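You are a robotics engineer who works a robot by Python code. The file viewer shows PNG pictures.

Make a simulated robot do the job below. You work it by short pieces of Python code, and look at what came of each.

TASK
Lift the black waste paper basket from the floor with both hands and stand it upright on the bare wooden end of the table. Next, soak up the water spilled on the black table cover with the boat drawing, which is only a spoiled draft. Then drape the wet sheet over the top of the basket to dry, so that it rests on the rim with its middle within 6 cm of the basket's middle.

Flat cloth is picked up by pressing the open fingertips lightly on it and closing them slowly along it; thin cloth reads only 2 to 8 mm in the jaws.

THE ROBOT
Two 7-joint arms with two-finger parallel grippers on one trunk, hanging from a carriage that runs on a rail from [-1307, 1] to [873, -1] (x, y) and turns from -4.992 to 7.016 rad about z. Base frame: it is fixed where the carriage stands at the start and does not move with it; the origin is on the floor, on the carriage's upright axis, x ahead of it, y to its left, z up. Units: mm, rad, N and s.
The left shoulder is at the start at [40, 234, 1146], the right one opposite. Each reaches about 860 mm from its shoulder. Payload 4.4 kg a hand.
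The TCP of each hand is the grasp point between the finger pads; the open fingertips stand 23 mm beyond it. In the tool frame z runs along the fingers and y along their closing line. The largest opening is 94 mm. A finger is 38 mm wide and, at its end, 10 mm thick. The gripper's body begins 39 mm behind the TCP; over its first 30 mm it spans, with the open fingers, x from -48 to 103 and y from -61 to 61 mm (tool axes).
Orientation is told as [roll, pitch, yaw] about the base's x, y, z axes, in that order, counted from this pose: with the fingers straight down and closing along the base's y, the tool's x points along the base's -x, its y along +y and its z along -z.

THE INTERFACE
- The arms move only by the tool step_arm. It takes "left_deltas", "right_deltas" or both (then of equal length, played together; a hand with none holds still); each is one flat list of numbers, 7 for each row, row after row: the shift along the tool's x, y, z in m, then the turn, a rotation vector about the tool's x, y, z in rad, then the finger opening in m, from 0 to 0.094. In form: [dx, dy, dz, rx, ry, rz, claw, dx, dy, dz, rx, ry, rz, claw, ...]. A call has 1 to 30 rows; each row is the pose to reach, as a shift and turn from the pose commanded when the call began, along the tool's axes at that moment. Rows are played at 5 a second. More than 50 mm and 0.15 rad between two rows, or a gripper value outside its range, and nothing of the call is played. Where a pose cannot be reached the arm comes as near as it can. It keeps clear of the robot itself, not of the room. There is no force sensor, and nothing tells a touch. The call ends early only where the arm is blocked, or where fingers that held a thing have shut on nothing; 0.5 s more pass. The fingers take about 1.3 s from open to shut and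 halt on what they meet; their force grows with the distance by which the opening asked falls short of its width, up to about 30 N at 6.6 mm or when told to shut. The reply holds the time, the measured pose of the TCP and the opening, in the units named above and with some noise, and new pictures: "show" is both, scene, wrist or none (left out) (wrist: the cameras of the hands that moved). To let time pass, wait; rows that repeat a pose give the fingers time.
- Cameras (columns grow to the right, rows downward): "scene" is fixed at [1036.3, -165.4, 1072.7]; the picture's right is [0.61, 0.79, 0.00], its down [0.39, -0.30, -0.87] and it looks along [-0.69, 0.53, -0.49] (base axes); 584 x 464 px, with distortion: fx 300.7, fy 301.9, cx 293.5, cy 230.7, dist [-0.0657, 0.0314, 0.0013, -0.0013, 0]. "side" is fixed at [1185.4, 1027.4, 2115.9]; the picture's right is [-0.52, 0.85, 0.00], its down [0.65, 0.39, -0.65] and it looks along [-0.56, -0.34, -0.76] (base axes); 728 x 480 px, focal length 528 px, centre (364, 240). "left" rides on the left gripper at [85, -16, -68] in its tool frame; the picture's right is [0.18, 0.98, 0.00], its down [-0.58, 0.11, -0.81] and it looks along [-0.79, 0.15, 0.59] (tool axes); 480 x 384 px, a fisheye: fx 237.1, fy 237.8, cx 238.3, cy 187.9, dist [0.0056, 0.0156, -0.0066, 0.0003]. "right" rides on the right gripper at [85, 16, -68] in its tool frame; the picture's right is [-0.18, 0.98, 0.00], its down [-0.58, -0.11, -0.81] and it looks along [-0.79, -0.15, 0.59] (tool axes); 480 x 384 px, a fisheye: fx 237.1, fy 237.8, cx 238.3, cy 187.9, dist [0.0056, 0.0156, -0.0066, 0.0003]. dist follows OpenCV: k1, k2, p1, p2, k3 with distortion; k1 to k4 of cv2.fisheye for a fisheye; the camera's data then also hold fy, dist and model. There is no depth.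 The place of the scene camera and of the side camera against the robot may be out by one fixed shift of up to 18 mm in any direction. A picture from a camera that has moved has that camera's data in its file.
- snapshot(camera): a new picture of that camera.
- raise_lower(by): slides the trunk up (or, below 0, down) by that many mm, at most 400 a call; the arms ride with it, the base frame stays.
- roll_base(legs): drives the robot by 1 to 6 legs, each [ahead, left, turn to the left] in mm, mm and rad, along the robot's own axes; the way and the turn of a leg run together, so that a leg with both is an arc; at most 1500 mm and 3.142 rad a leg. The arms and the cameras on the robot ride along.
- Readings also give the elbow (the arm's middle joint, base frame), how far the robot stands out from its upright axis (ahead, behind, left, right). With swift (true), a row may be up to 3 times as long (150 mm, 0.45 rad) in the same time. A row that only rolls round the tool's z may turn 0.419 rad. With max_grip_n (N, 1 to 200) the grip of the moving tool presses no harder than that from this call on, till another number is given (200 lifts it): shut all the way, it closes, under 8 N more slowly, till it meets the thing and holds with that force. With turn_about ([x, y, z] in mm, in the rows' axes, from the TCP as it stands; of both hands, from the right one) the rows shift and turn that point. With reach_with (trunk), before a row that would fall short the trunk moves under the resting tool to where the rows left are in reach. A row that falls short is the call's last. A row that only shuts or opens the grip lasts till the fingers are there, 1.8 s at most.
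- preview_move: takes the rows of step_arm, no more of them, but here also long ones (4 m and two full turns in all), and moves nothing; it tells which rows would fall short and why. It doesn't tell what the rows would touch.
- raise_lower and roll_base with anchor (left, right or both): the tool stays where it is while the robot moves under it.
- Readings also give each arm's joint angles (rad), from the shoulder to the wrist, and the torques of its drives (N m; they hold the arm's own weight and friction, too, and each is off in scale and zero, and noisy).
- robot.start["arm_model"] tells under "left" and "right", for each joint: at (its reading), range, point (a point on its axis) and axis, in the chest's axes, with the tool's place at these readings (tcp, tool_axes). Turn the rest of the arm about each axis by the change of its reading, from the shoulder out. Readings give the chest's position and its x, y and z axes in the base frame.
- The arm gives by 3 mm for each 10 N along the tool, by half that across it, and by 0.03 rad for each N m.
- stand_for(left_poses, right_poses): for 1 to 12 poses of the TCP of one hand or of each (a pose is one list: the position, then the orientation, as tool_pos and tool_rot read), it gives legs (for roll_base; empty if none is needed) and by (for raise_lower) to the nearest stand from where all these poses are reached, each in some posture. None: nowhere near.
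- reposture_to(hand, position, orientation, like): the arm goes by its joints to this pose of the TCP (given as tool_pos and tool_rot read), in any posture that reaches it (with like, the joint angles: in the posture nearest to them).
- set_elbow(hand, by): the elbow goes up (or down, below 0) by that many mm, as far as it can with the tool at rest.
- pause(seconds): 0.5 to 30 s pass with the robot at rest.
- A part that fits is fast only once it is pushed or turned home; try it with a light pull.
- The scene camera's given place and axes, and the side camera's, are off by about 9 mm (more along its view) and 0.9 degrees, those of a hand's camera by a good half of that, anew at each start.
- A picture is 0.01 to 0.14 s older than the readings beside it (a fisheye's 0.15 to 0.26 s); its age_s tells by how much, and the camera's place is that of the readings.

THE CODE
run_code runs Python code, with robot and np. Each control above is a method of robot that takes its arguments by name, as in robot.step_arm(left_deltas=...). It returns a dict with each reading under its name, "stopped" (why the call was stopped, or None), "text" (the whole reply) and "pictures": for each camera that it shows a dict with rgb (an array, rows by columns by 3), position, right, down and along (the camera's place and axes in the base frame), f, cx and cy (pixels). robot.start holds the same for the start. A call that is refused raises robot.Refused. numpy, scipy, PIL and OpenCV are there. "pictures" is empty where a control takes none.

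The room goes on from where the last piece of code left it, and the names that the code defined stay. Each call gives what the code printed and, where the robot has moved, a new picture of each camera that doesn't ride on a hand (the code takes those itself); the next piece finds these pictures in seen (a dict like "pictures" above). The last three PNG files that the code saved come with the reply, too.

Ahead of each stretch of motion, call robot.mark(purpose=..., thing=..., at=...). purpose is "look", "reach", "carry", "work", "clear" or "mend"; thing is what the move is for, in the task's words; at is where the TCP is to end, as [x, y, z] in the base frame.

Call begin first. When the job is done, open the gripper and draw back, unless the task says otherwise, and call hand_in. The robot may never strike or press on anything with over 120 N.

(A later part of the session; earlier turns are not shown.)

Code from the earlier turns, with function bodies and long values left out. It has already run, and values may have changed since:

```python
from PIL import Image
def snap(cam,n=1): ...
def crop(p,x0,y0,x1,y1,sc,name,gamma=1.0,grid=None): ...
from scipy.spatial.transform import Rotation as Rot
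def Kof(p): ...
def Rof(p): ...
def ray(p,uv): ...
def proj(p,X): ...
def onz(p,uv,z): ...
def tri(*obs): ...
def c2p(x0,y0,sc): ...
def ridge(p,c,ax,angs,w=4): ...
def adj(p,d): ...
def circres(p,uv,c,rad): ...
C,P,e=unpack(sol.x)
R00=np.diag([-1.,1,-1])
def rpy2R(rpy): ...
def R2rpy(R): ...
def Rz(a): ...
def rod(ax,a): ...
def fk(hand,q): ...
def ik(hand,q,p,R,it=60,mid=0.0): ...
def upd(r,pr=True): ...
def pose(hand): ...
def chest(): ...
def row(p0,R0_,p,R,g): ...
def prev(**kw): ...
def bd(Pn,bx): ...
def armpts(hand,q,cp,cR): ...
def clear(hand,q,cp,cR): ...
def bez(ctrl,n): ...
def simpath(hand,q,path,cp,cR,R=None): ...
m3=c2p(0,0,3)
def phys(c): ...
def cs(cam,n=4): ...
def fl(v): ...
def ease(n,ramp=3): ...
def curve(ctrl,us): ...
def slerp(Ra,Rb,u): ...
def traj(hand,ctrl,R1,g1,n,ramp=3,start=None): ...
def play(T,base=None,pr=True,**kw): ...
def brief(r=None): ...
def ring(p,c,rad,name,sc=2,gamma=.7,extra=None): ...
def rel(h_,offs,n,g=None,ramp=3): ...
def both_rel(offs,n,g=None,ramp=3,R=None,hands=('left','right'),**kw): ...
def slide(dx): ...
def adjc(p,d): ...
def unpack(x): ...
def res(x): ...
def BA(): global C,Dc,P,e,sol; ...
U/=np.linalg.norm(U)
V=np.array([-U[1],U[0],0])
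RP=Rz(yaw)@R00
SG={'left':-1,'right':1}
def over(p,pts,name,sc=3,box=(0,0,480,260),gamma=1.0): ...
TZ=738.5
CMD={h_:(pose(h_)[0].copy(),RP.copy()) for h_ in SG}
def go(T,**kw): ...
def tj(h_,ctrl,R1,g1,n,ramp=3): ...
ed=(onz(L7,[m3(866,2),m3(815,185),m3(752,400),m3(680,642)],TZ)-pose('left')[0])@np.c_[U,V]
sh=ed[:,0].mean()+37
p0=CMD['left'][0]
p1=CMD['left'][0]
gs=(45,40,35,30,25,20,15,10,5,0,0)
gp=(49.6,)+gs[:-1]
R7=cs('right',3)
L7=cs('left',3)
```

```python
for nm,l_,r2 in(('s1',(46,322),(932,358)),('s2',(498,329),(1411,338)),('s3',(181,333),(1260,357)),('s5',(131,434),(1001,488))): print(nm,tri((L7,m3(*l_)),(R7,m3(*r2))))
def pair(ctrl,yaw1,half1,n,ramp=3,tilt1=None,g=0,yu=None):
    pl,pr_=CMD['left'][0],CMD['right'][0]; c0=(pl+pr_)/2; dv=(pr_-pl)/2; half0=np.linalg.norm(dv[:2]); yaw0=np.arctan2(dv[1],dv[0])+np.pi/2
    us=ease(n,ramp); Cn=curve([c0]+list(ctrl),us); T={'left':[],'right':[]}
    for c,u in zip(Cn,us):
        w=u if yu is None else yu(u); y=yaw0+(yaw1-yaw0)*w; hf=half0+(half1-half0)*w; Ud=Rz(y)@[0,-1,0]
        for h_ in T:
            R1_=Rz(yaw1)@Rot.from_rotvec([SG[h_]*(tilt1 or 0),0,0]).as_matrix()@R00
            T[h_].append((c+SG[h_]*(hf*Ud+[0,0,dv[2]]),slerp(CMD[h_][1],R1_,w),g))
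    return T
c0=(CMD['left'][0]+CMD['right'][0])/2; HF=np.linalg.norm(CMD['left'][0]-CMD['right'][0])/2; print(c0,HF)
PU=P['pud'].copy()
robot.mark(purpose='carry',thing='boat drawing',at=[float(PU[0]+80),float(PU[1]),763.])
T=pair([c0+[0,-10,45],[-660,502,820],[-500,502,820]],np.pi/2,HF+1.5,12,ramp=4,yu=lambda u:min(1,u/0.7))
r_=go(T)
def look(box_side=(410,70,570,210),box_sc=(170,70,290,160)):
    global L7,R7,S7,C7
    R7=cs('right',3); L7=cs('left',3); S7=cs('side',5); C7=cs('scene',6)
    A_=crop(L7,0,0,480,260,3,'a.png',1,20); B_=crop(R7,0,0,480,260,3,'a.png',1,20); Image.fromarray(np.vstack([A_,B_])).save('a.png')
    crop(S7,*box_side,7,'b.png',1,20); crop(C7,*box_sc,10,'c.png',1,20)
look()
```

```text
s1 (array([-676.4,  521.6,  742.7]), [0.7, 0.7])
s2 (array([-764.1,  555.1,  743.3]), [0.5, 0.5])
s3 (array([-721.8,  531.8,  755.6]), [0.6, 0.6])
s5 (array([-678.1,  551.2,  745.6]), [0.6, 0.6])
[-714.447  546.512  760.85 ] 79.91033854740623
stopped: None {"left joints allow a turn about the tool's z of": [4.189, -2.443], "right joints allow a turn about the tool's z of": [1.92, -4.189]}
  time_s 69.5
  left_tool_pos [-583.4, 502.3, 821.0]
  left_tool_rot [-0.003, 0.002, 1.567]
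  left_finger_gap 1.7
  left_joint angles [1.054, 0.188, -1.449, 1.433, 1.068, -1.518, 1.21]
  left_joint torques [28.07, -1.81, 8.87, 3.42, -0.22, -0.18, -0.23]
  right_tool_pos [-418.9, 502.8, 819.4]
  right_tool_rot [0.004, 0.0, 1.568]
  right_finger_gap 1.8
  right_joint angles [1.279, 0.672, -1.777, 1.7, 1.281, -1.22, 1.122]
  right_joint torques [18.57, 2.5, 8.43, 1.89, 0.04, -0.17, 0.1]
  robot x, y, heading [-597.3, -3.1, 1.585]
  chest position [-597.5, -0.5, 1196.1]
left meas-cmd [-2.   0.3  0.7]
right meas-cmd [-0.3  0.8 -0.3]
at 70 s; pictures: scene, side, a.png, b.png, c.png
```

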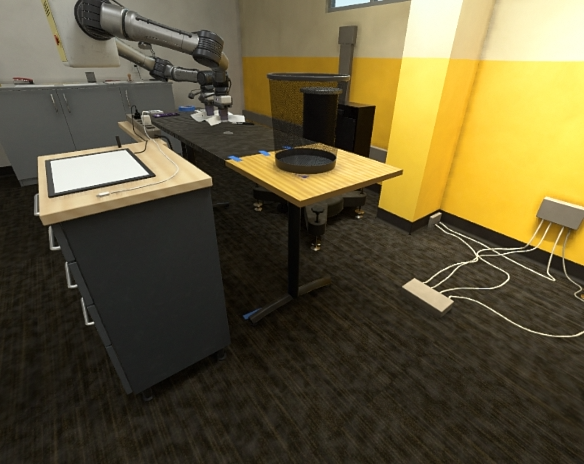

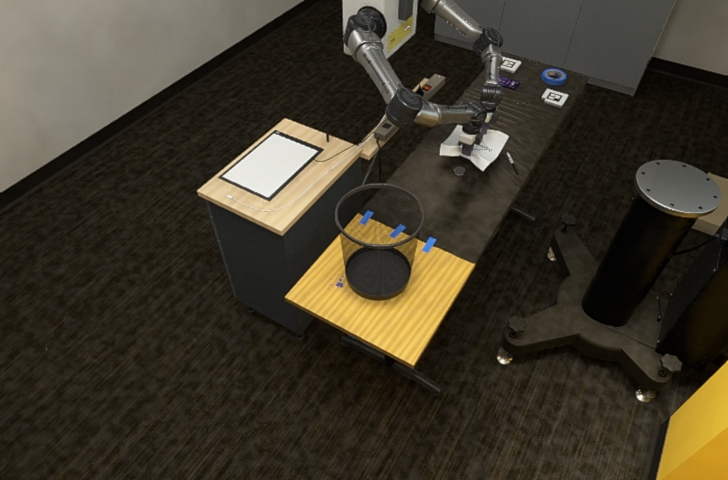

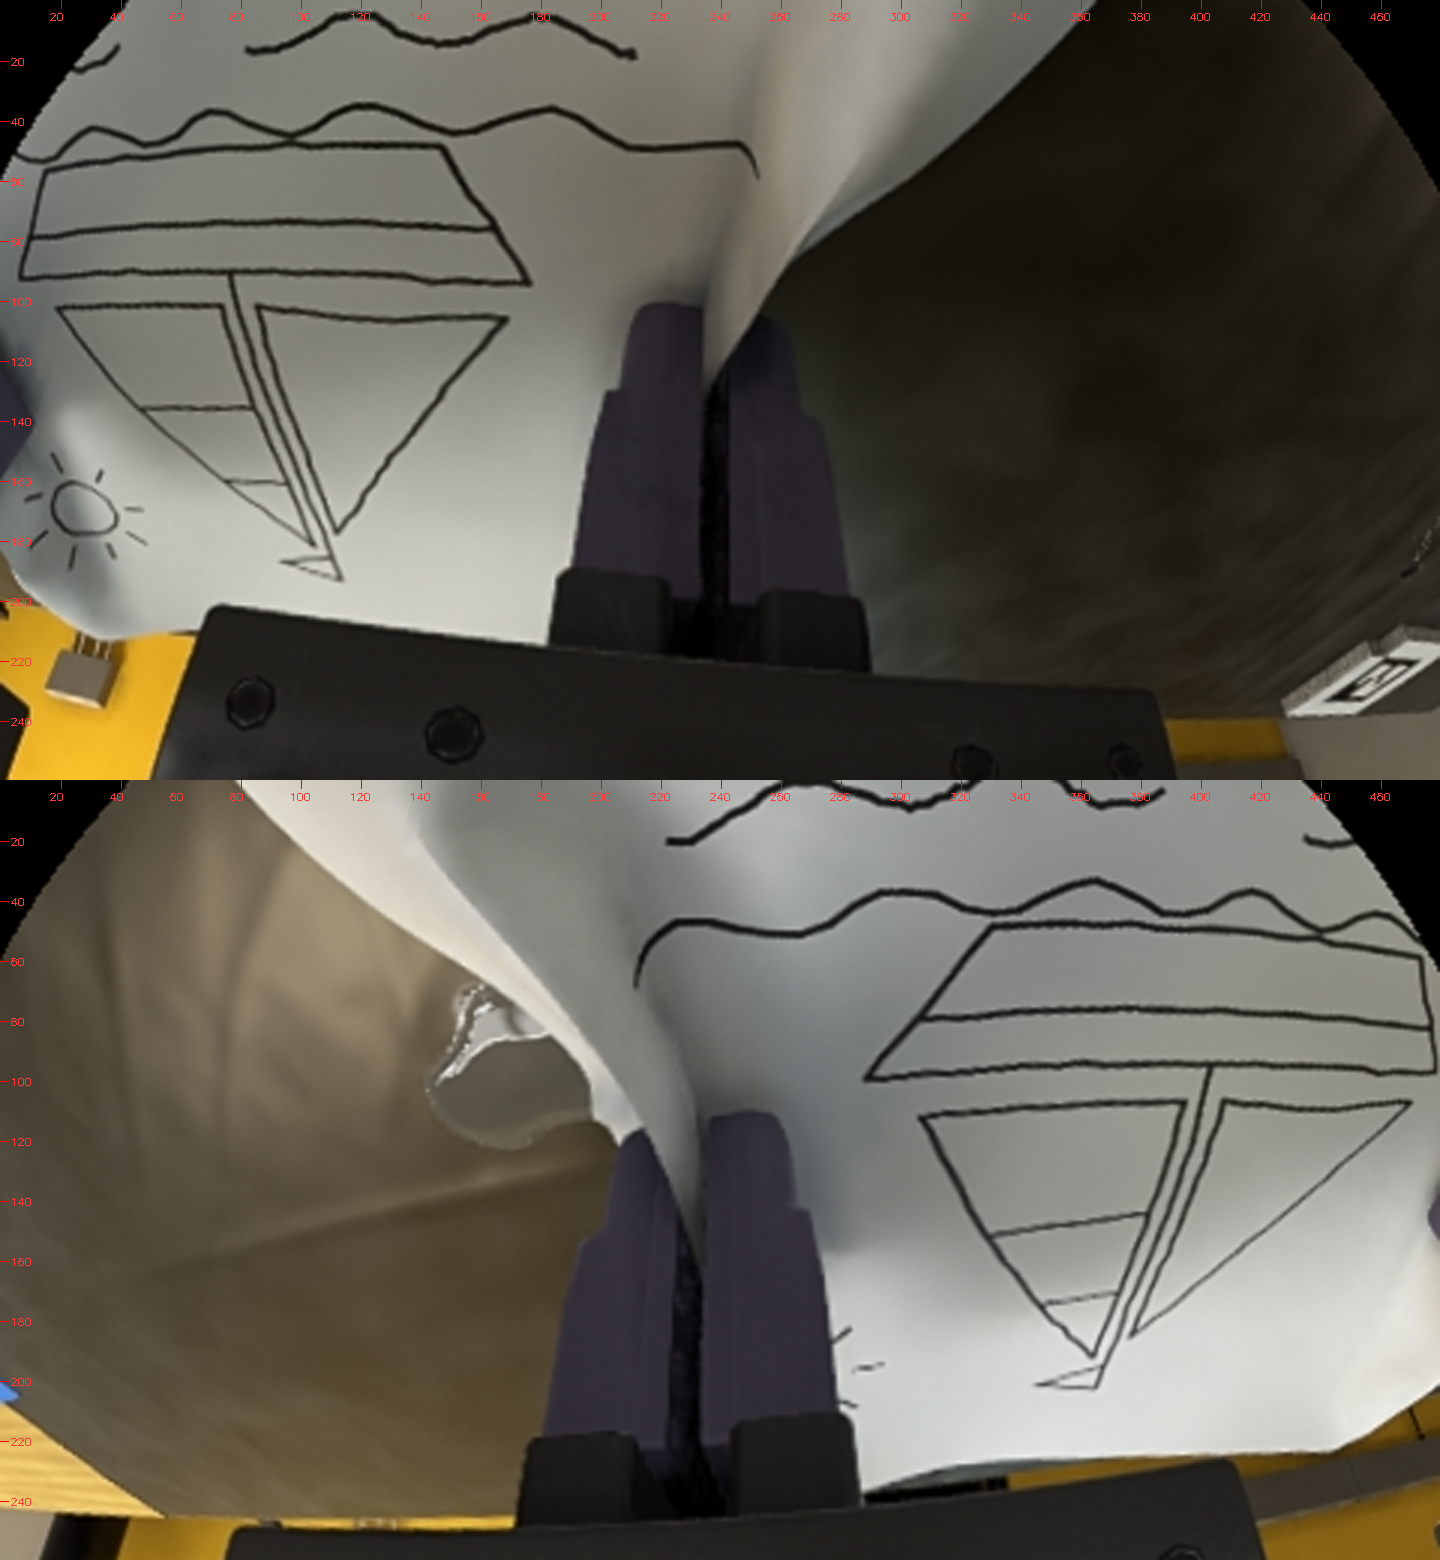

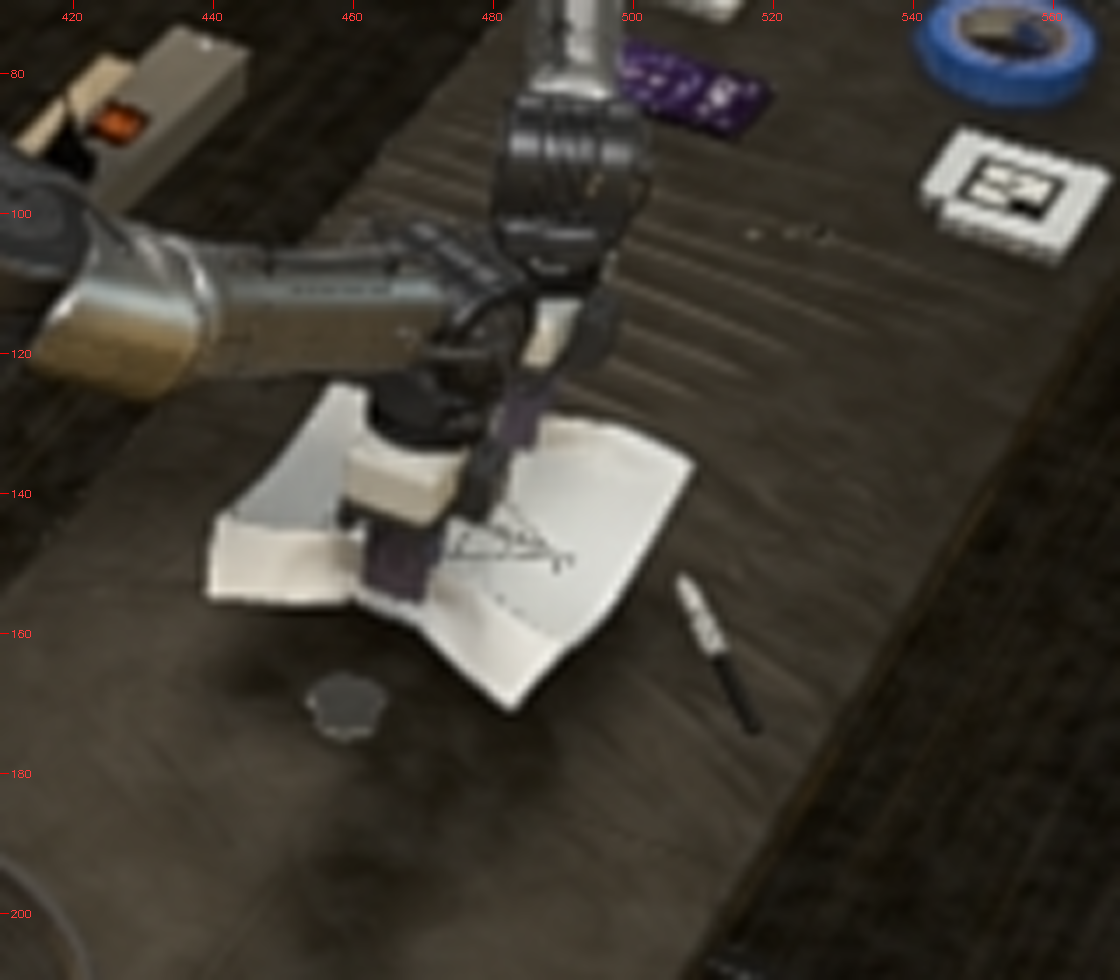

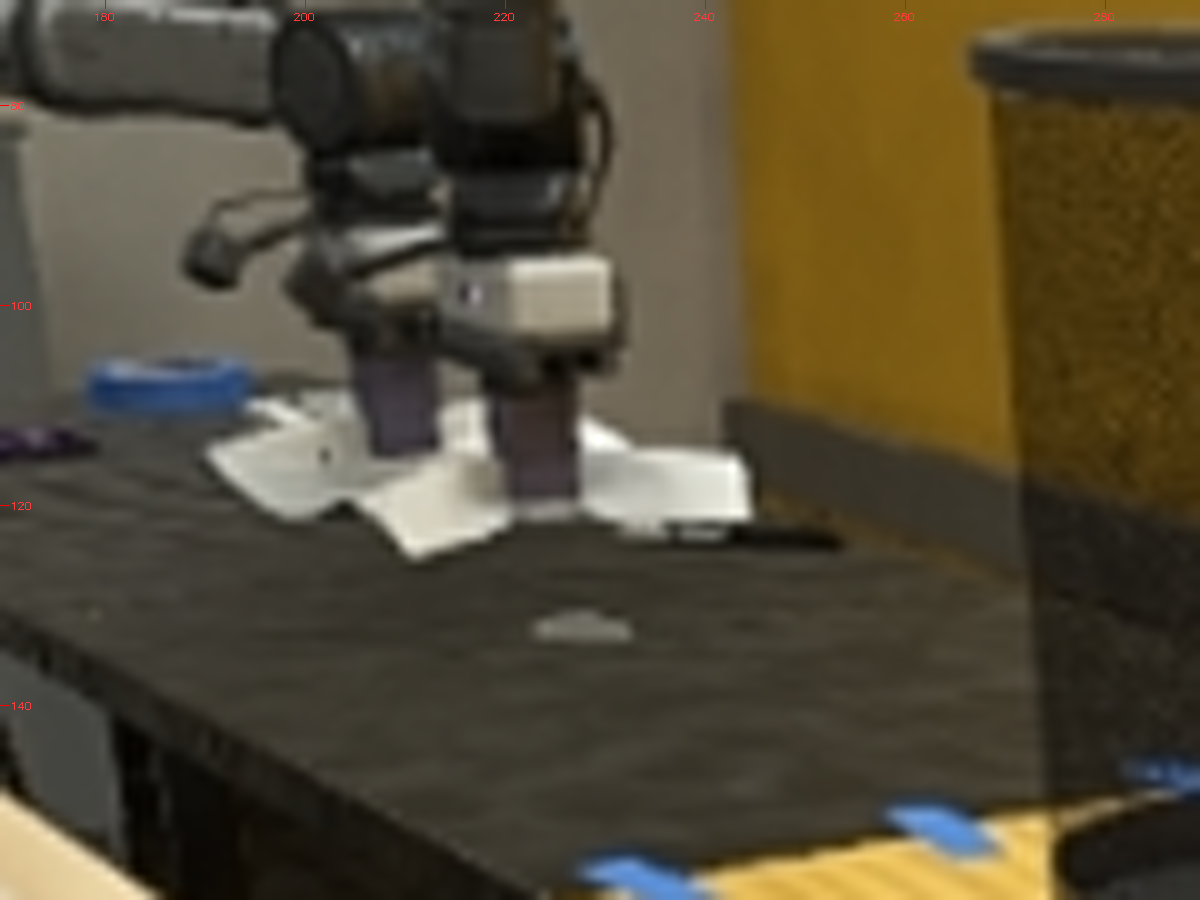

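```python
def shape(lst):
    c=(pose('left')[0]+pose('right')[0])/2-[0,0,23]
    for nm,l_,r2 in lst:
        X_,er=tri((L7,m3(*l_)),(R7,m3(r2[0],r2[1]-780))); print(nm,X_,(X_-c).round(1),er)
shape((('s1',(57,309),(920,1116)),('s2',(509,318),(1412,1102)),('s3',(230,273),(1212,1065)),('s4',(342,580),(1095,1388))))
robot.mark(purpose='work',thing='water spilled on the black table cover',at=[float(PU[0]+81),float(PU[1]),763.])
T=pair([[PU[0]-15,PU[1],818],[PU[0],PU[1],800],[PU[0],PU[1],763.0]],np.pi/2,HF+1.2,10,ramp=5)
r_=go(T)
look(box_side=(400,90,560,230))
```

```text
s1 [-452.6  492.8  792.1] [48.5 -9.8 -5.1] [1.7, 1.7]
s2 [-550.8  491.   794.9] [-49.6 -11.6  -2.3] [1.4, 1.4]
s3 [-500.7  485.2  793.5] [  0.4 -17.4  -3.7] [1.5, 1.5]
s4 [-500.9  578.5  792.3] [ 0.2 75.9 -4.9] [0.9, 0.9]
stopped: None {"left joints allow a turn about the tool's z of": [4.189, -2.094], "right joints allow a turn about the tool's z of": [2.269, -3.84]}
  time_s 72.0
  left_tool_pos [-455.4, 502.9, 764.1]
  left_tool_rot [-0.003, 0.0, 1.567]
  left_finger_gap 1.7
  left_joint angles [1.005, -0.201, -1.501, 0.913, 1.018, -1.379, 1.129]
  left_joint torques [25.09, -5.45, 5.35, 3.59, -0.26, -0.11, -0.21]
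  right_tool_pos [-292.5, 502.9, 764.4]
  right_tool_rot [0.004, -0.002, 1.568]
  right_finger_gap 1.8
  right_joint angles [1.201, 0.86, -1.812, 1.585, 1.292, -1.059, 0.846]
  right_joint torques [16.3, 4.09, 7.22, 1.45, 0.13, -0.03, 0.07]
  robot x, y, heading [-597.3, -3.1, 1.585]
  chest position [-596.9, 0.9, 1195.7]
left meas-cmd [0.  0.6 0.8]
right meas-cmd [0.7 0.6 1.7]
at 72 s; pictures: scene, side, a.png, b.png, c.png
```

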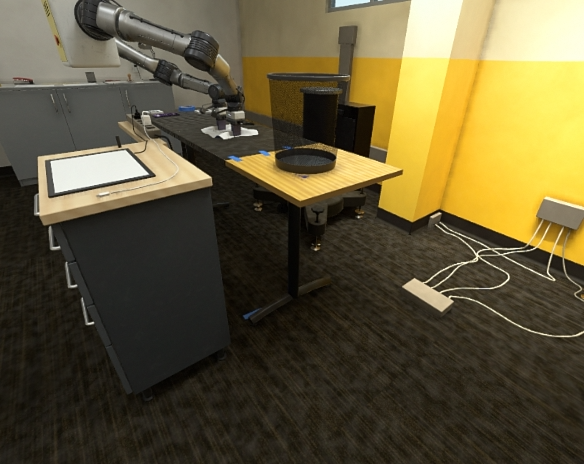

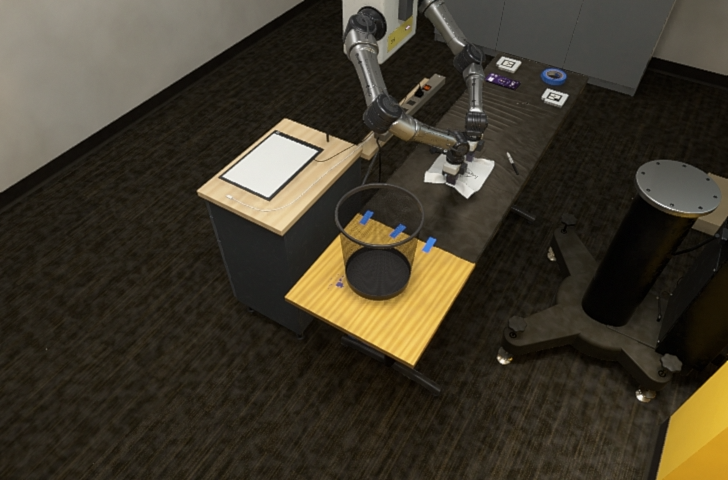

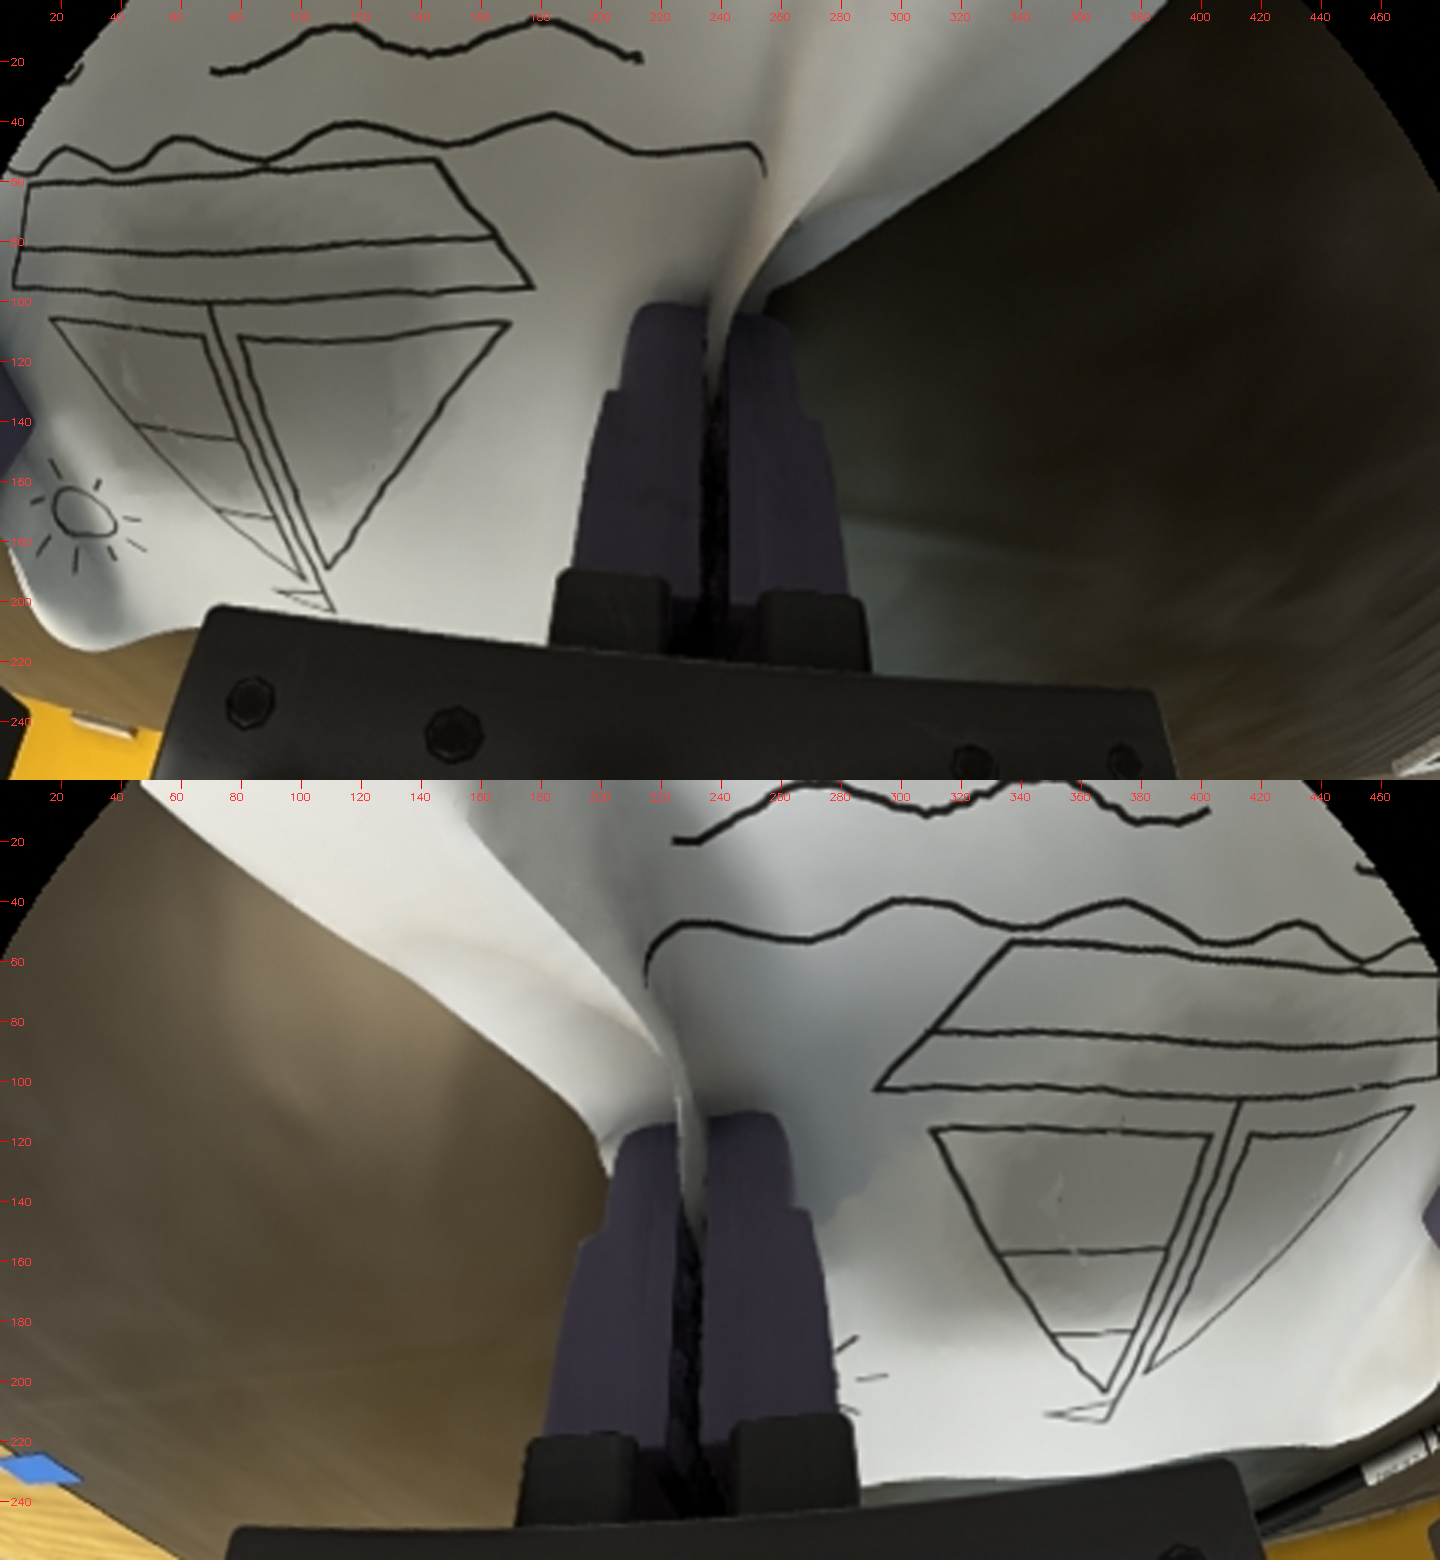

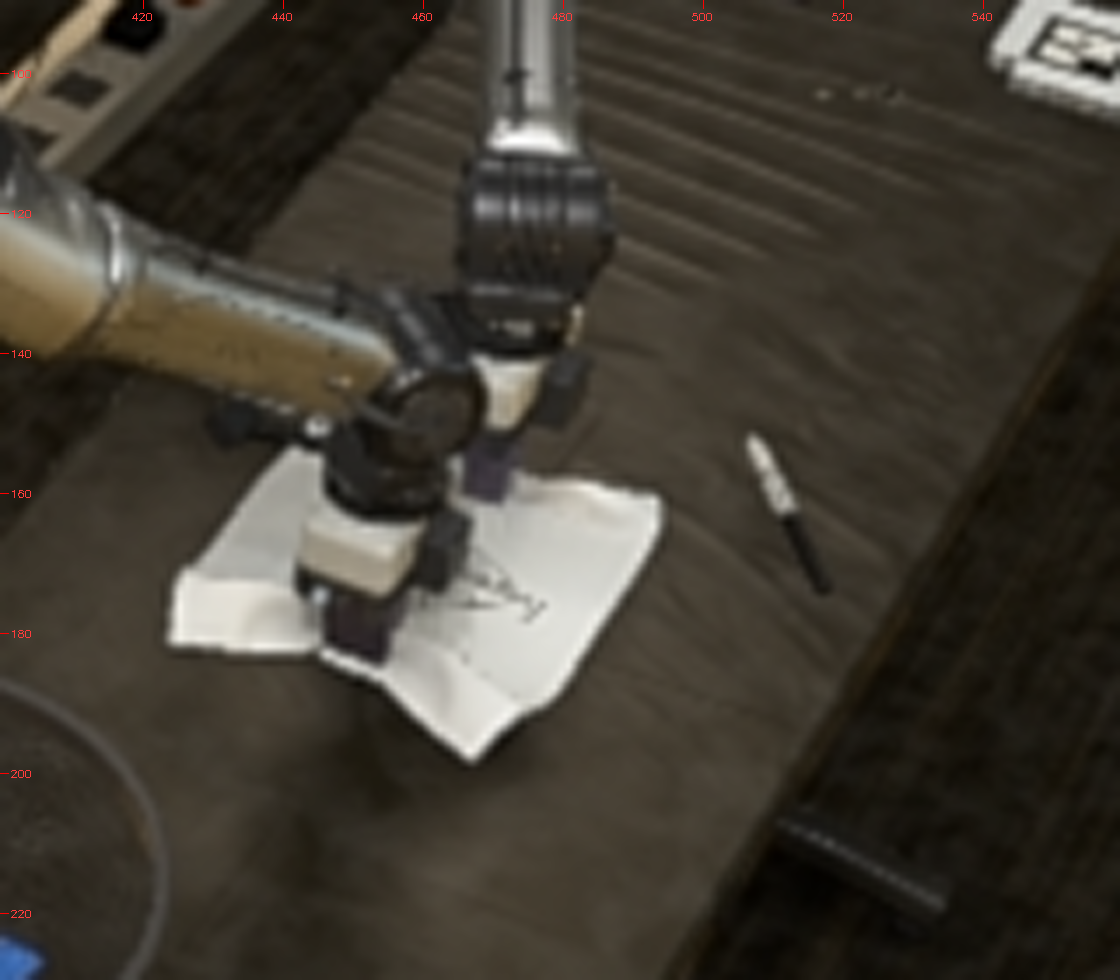

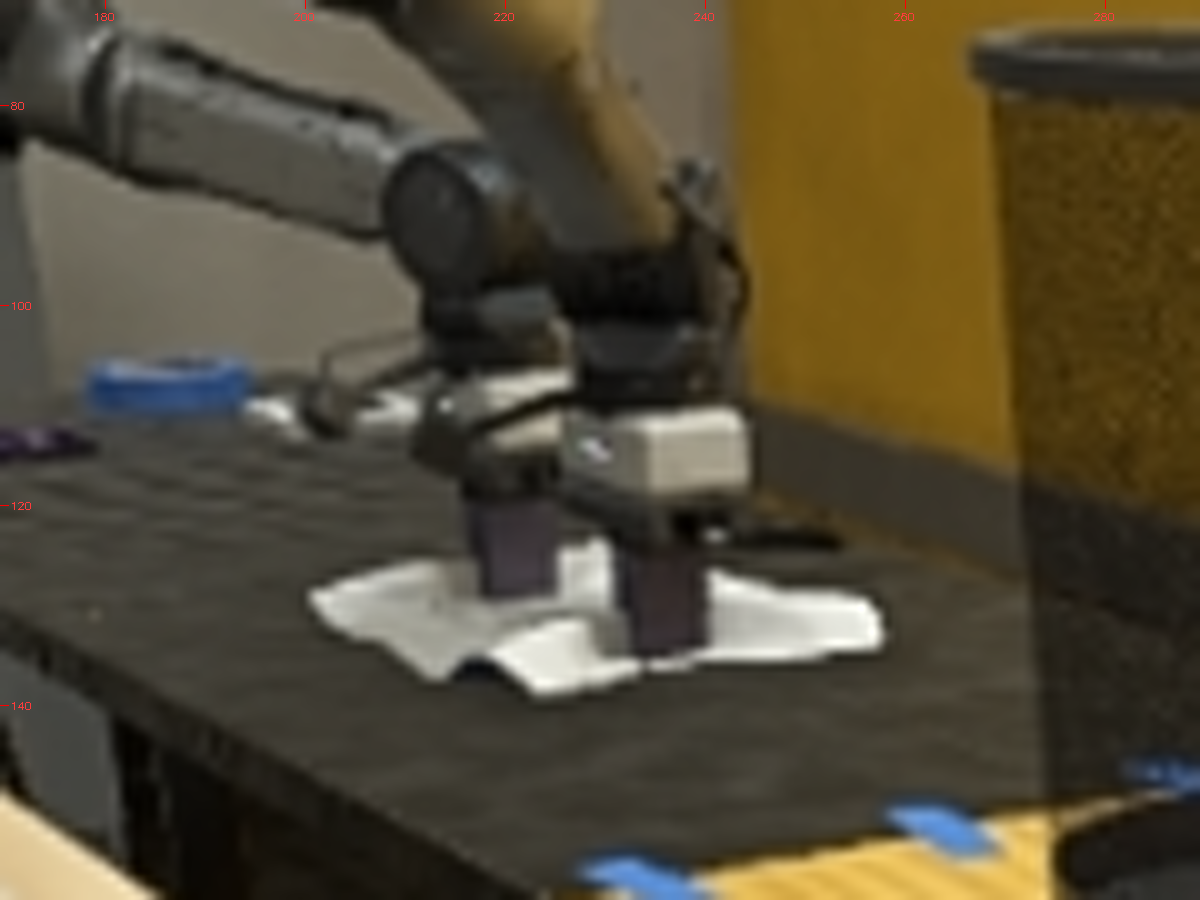

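```python
shape((('s1',(50,318),(931,1129)),('s2',(512,323),(1414,1107)),('s3',(209,303),(1243,1099)),('s4',(335,611),(1108,1421)),('s5',(134,424),(998,1254)),('s7',(13,288),(875,1090))))
```

```text
s1 [-326.1  493.1  739.2] [47.8 -9.8 -2. ] [1.3, 1.3]
s2 [-424.7  492.6  738.7] [-50.8 -10.3  -2.5] [1.2, 1.2]
s3 [-374.4  485.9  745.8] [ -0.4 -17.    4.5] [1.3, 1.3]
s4 [-374.5  580.   745.5] [-0.6 77.1  4.2] [0.8, 0.8]
s5 [-338.6  520.3  741.1] [35.3 17.4 -0.1] [1.2, 1.2]
s7 [-318.   485.5  738.7] [ 55.9 -17.4  -2.5] [1.4, 1.4]
at 72 s; pictures: none, as the robot has not moved
```

```python
xs=[-4,-12,-23,-35,-45,-50,-52,-52,-52,-52,-52,-50,-45,-36,-25,-13,-1,10,19,25,28,28,28,28]
T={'left':[],'right':[]}
for i,x in enumerate(xs):
    for h_ in T:
        T[h_].append((CMD[h_][0]+[x+SG[h_]*0.8*min(1,(i+1)/3),0,0.6],CMD[h_][1],0))
print(prev(**{h_:[(T[h_][7][0],T[h_][7][1]),(T[h_][-1][0],T[h_][-1][1])] for h_ in T}))
robot.mark(purpose='work',thing='water spilled on the black table cover',at=fl(T['right'][-1][0]))
r_=go(T)
look(box_side=(400,90,560,230))
```

```text
every row is in reach
stopped: None {"left joints allow a turn about the tool's z of": [4.014, -1.92], "right joints allow a turn about the tool's z of": [2.269, -3.84]}
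  time_s 76.9
  left_tool_pos [-430.1, 502.2, 763.5]
  left_tool_rot [-0.003, 0.002, 1.567]
  left_finger_gap 1.7
  left_joint angles [1.007, -0.3, -1.492, 0.77, 1.018, -1.358, 1.089]
  left_joint torques [25.76, -5.51, 4.85, 3.2, -0.35, -0.18, -0.25]
  right_tool_pos [-265.3, 504.2, 763.6]
  right_tool_rot [0.007, 0.002, 1.565]
  right_finger_gap 1.8
  right_joint angles [1.192, 0.904, -1.799, 1.564, 1.314, -1.047, 0.775]
  right_joint torques [15.47, 5.3, 6.76, 1.26, 0.06, -0.39, 0.09]
  robot x, y, heading [-597.3, -3.1, 1.585]
  chest position [-597.0, 0.8, 1195.7]
left meas-cmd [-1.9 -0.1 -0.4]
right meas-cmd [-0.9  1.9  0.3]
at 77 s; pictures: scene, side, a.png, b.png, c.png
```

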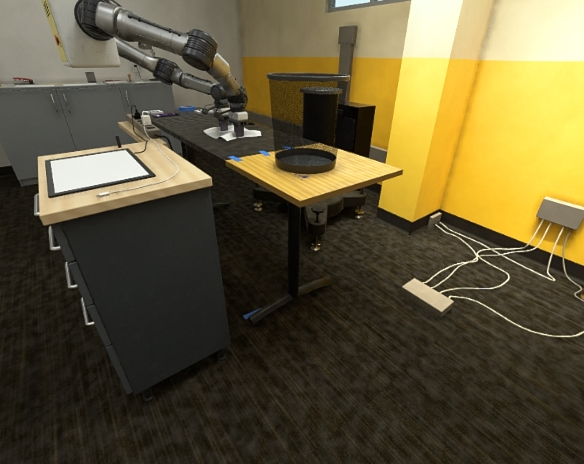

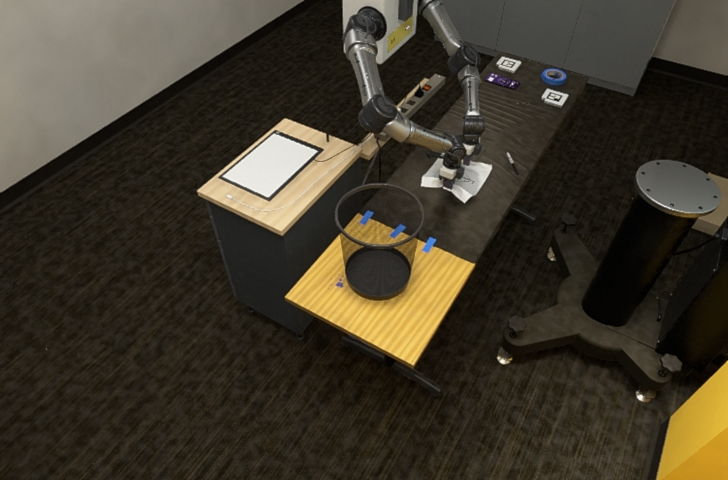

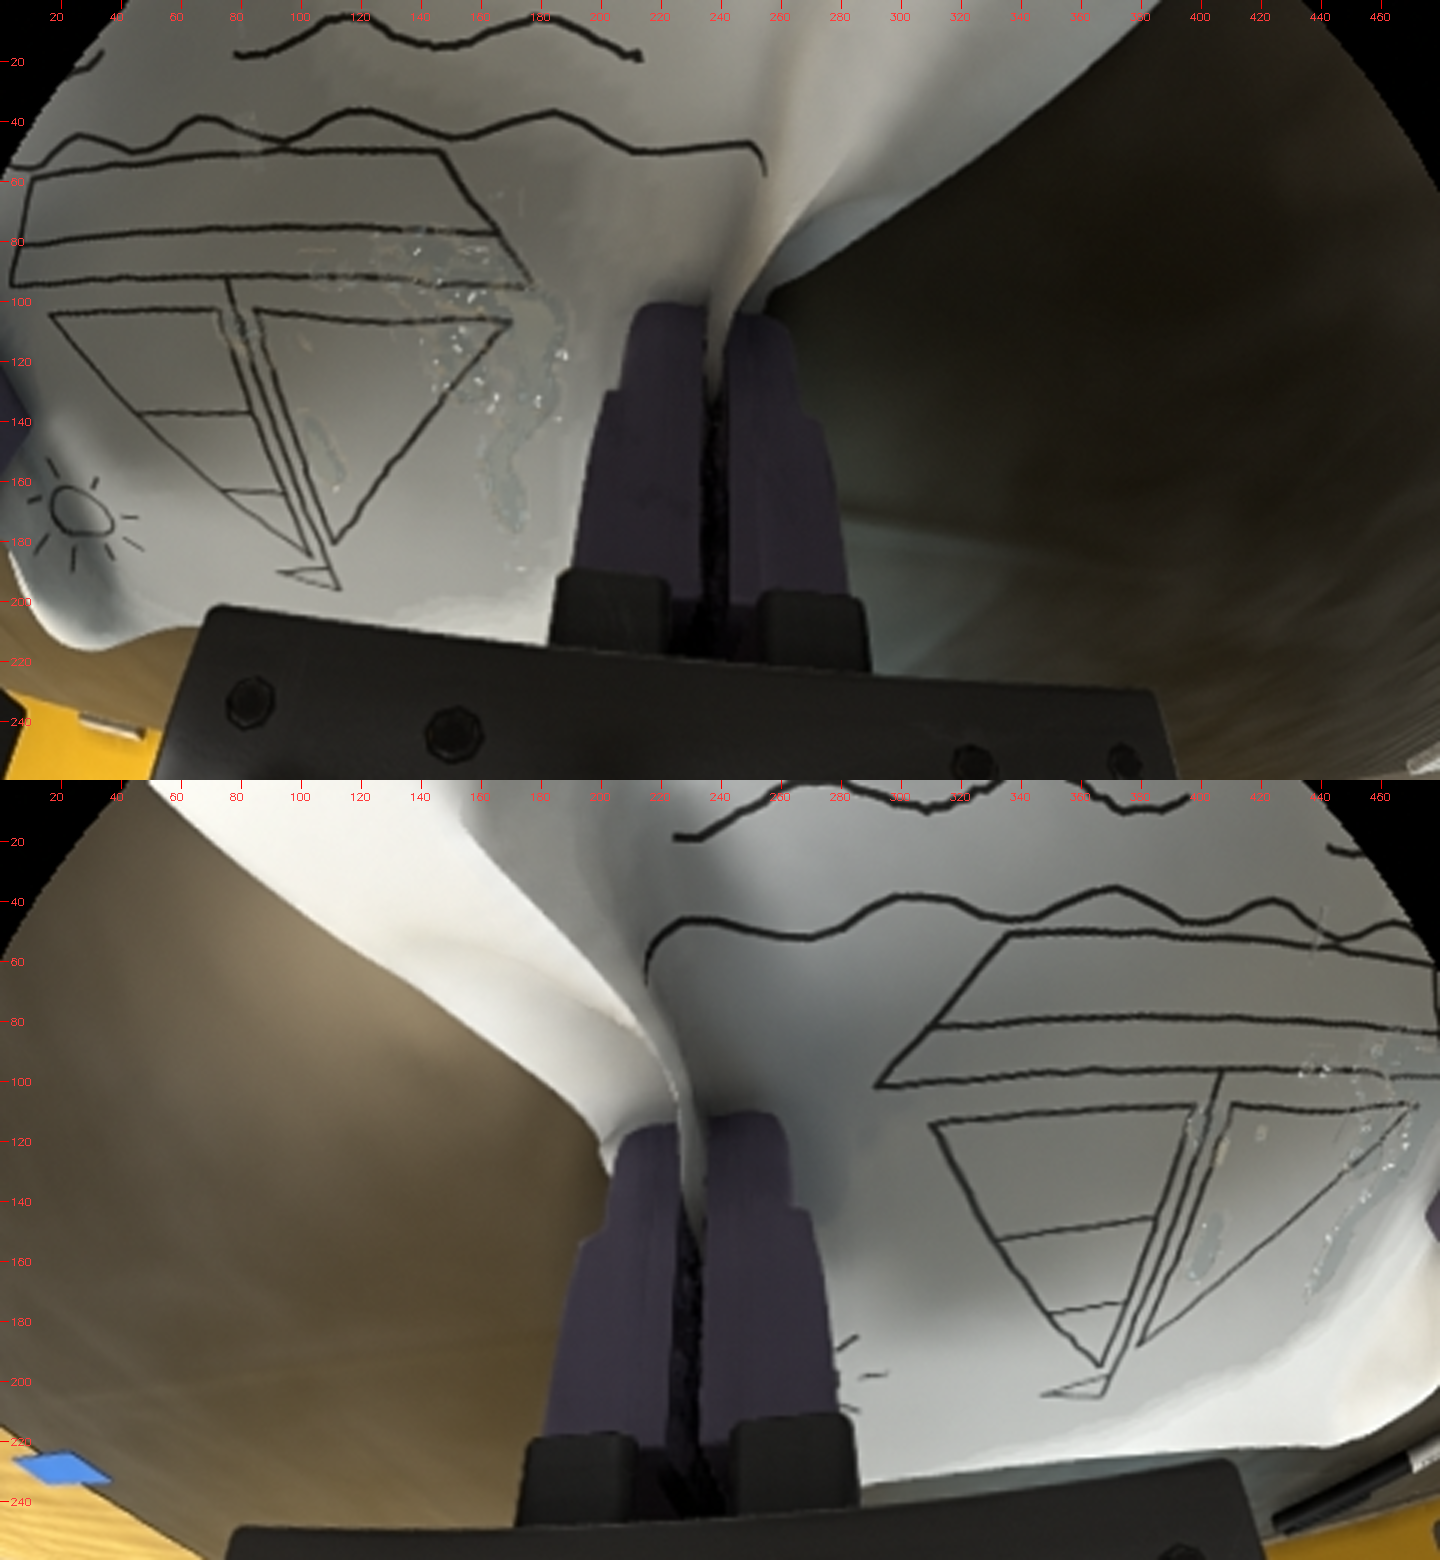

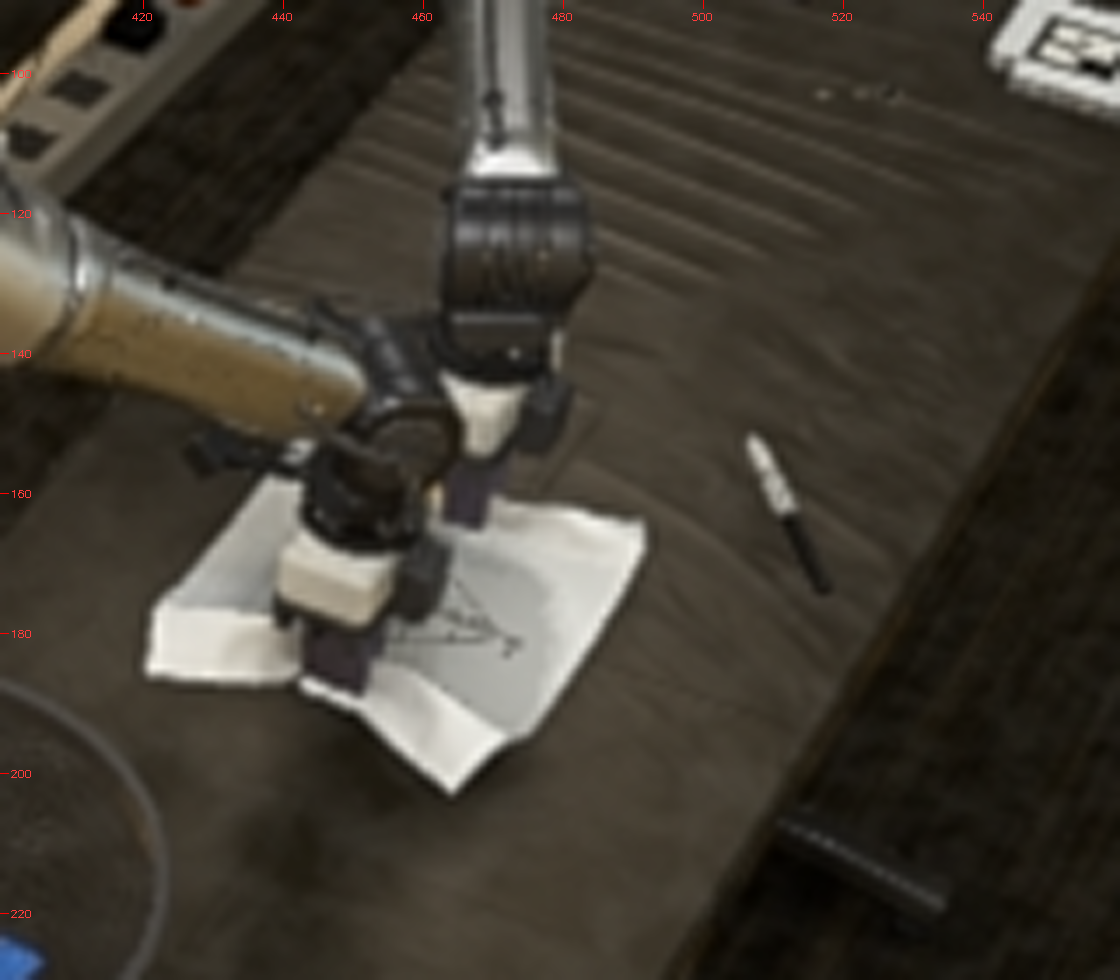

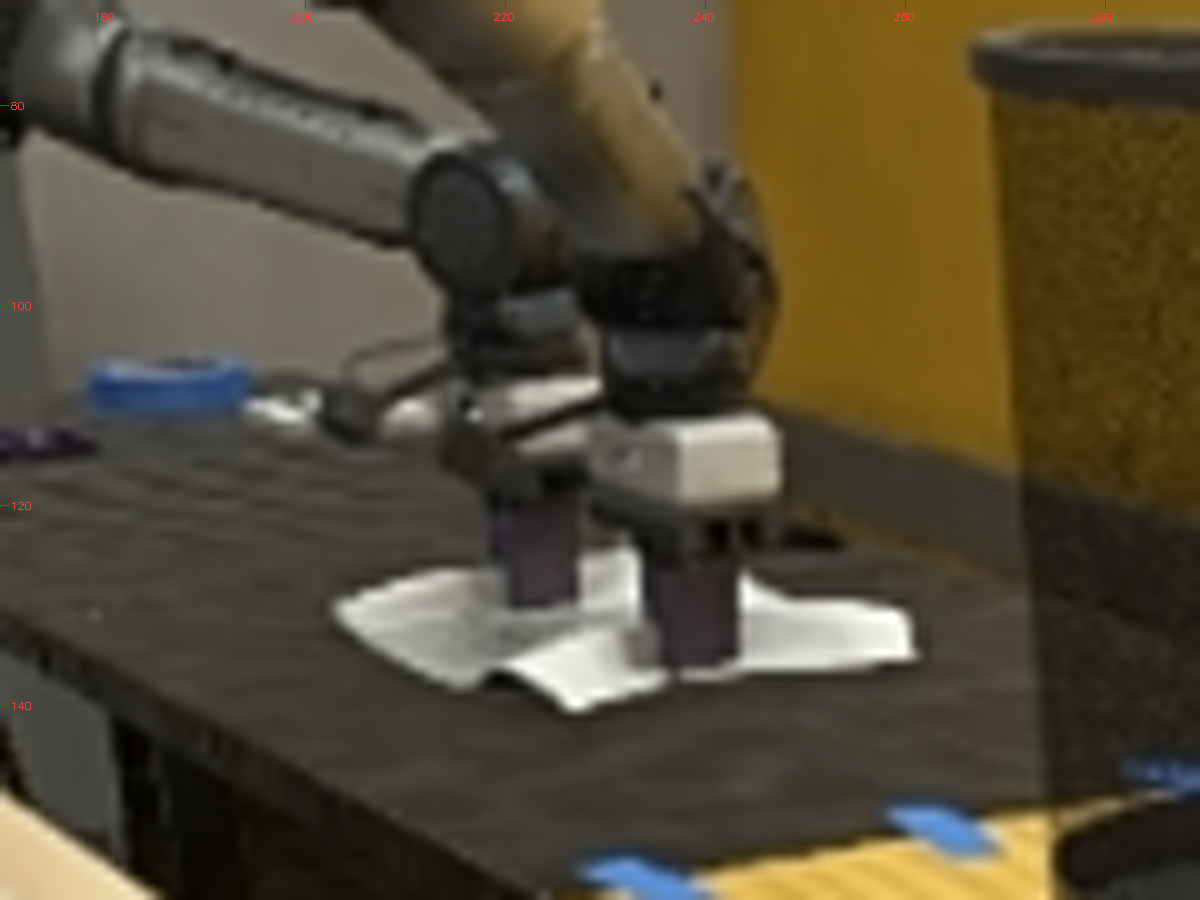

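```python
Lprev,Rprev=L7,R7
print(onz(L7,[m3(*q) for q in [(430,228),(565,350),(510,530),(330,470),(235,330),(245,120)]],TZ))
r_=upd(robot.pause(seconds=6),False); brief(r_)
look(box_side=(400,90,560,230))
```

```text
[[-384.002  477.005  738.5  ]
 [-405.575  498.199  738.5  ]
 [-394.23   548.509  738.5  ]
 [-355.067  534.456  738.5  ]
 [-343.456  498.291  738.5  ]
 [-355.448  458.72   738.5  ]]
stopped: None {}
  time_s 82.9
  left_tool_pos [-430.1, 502.2, 763.5]
  left_tool_rot [-0.003, 0.002, 1.567]
  left_finger_gap 1.7
  left_joint angles [1.007, -0.3, -1.492, 0.77, 1.018, -1.358, 1.089]
  left_joint torques [25.85, -5.5, 4.7, 2.69, -0.34, -0.22, -0.28]
  right_tool_pos [-265.3, 504.2, 763.6]
  right_tool_rot [0.007, 0.002, 1.565]
  right_finger_gap 1.8
  right_joint angles [1.192, 0.904, -1.799, 1.564, 1.314, -1.047, 0.775]
  right_joint torques [15.55, 5.94, 7.11, 0.81, -0.03, -0.29, 0.03]
  robot x, y, heading [-597.3, -3.1, 1.585]
  chest position [-596.9, 0.8, 1195.7]
at 83 s; pictures: scene, side, a.png, b.png, c.png
```

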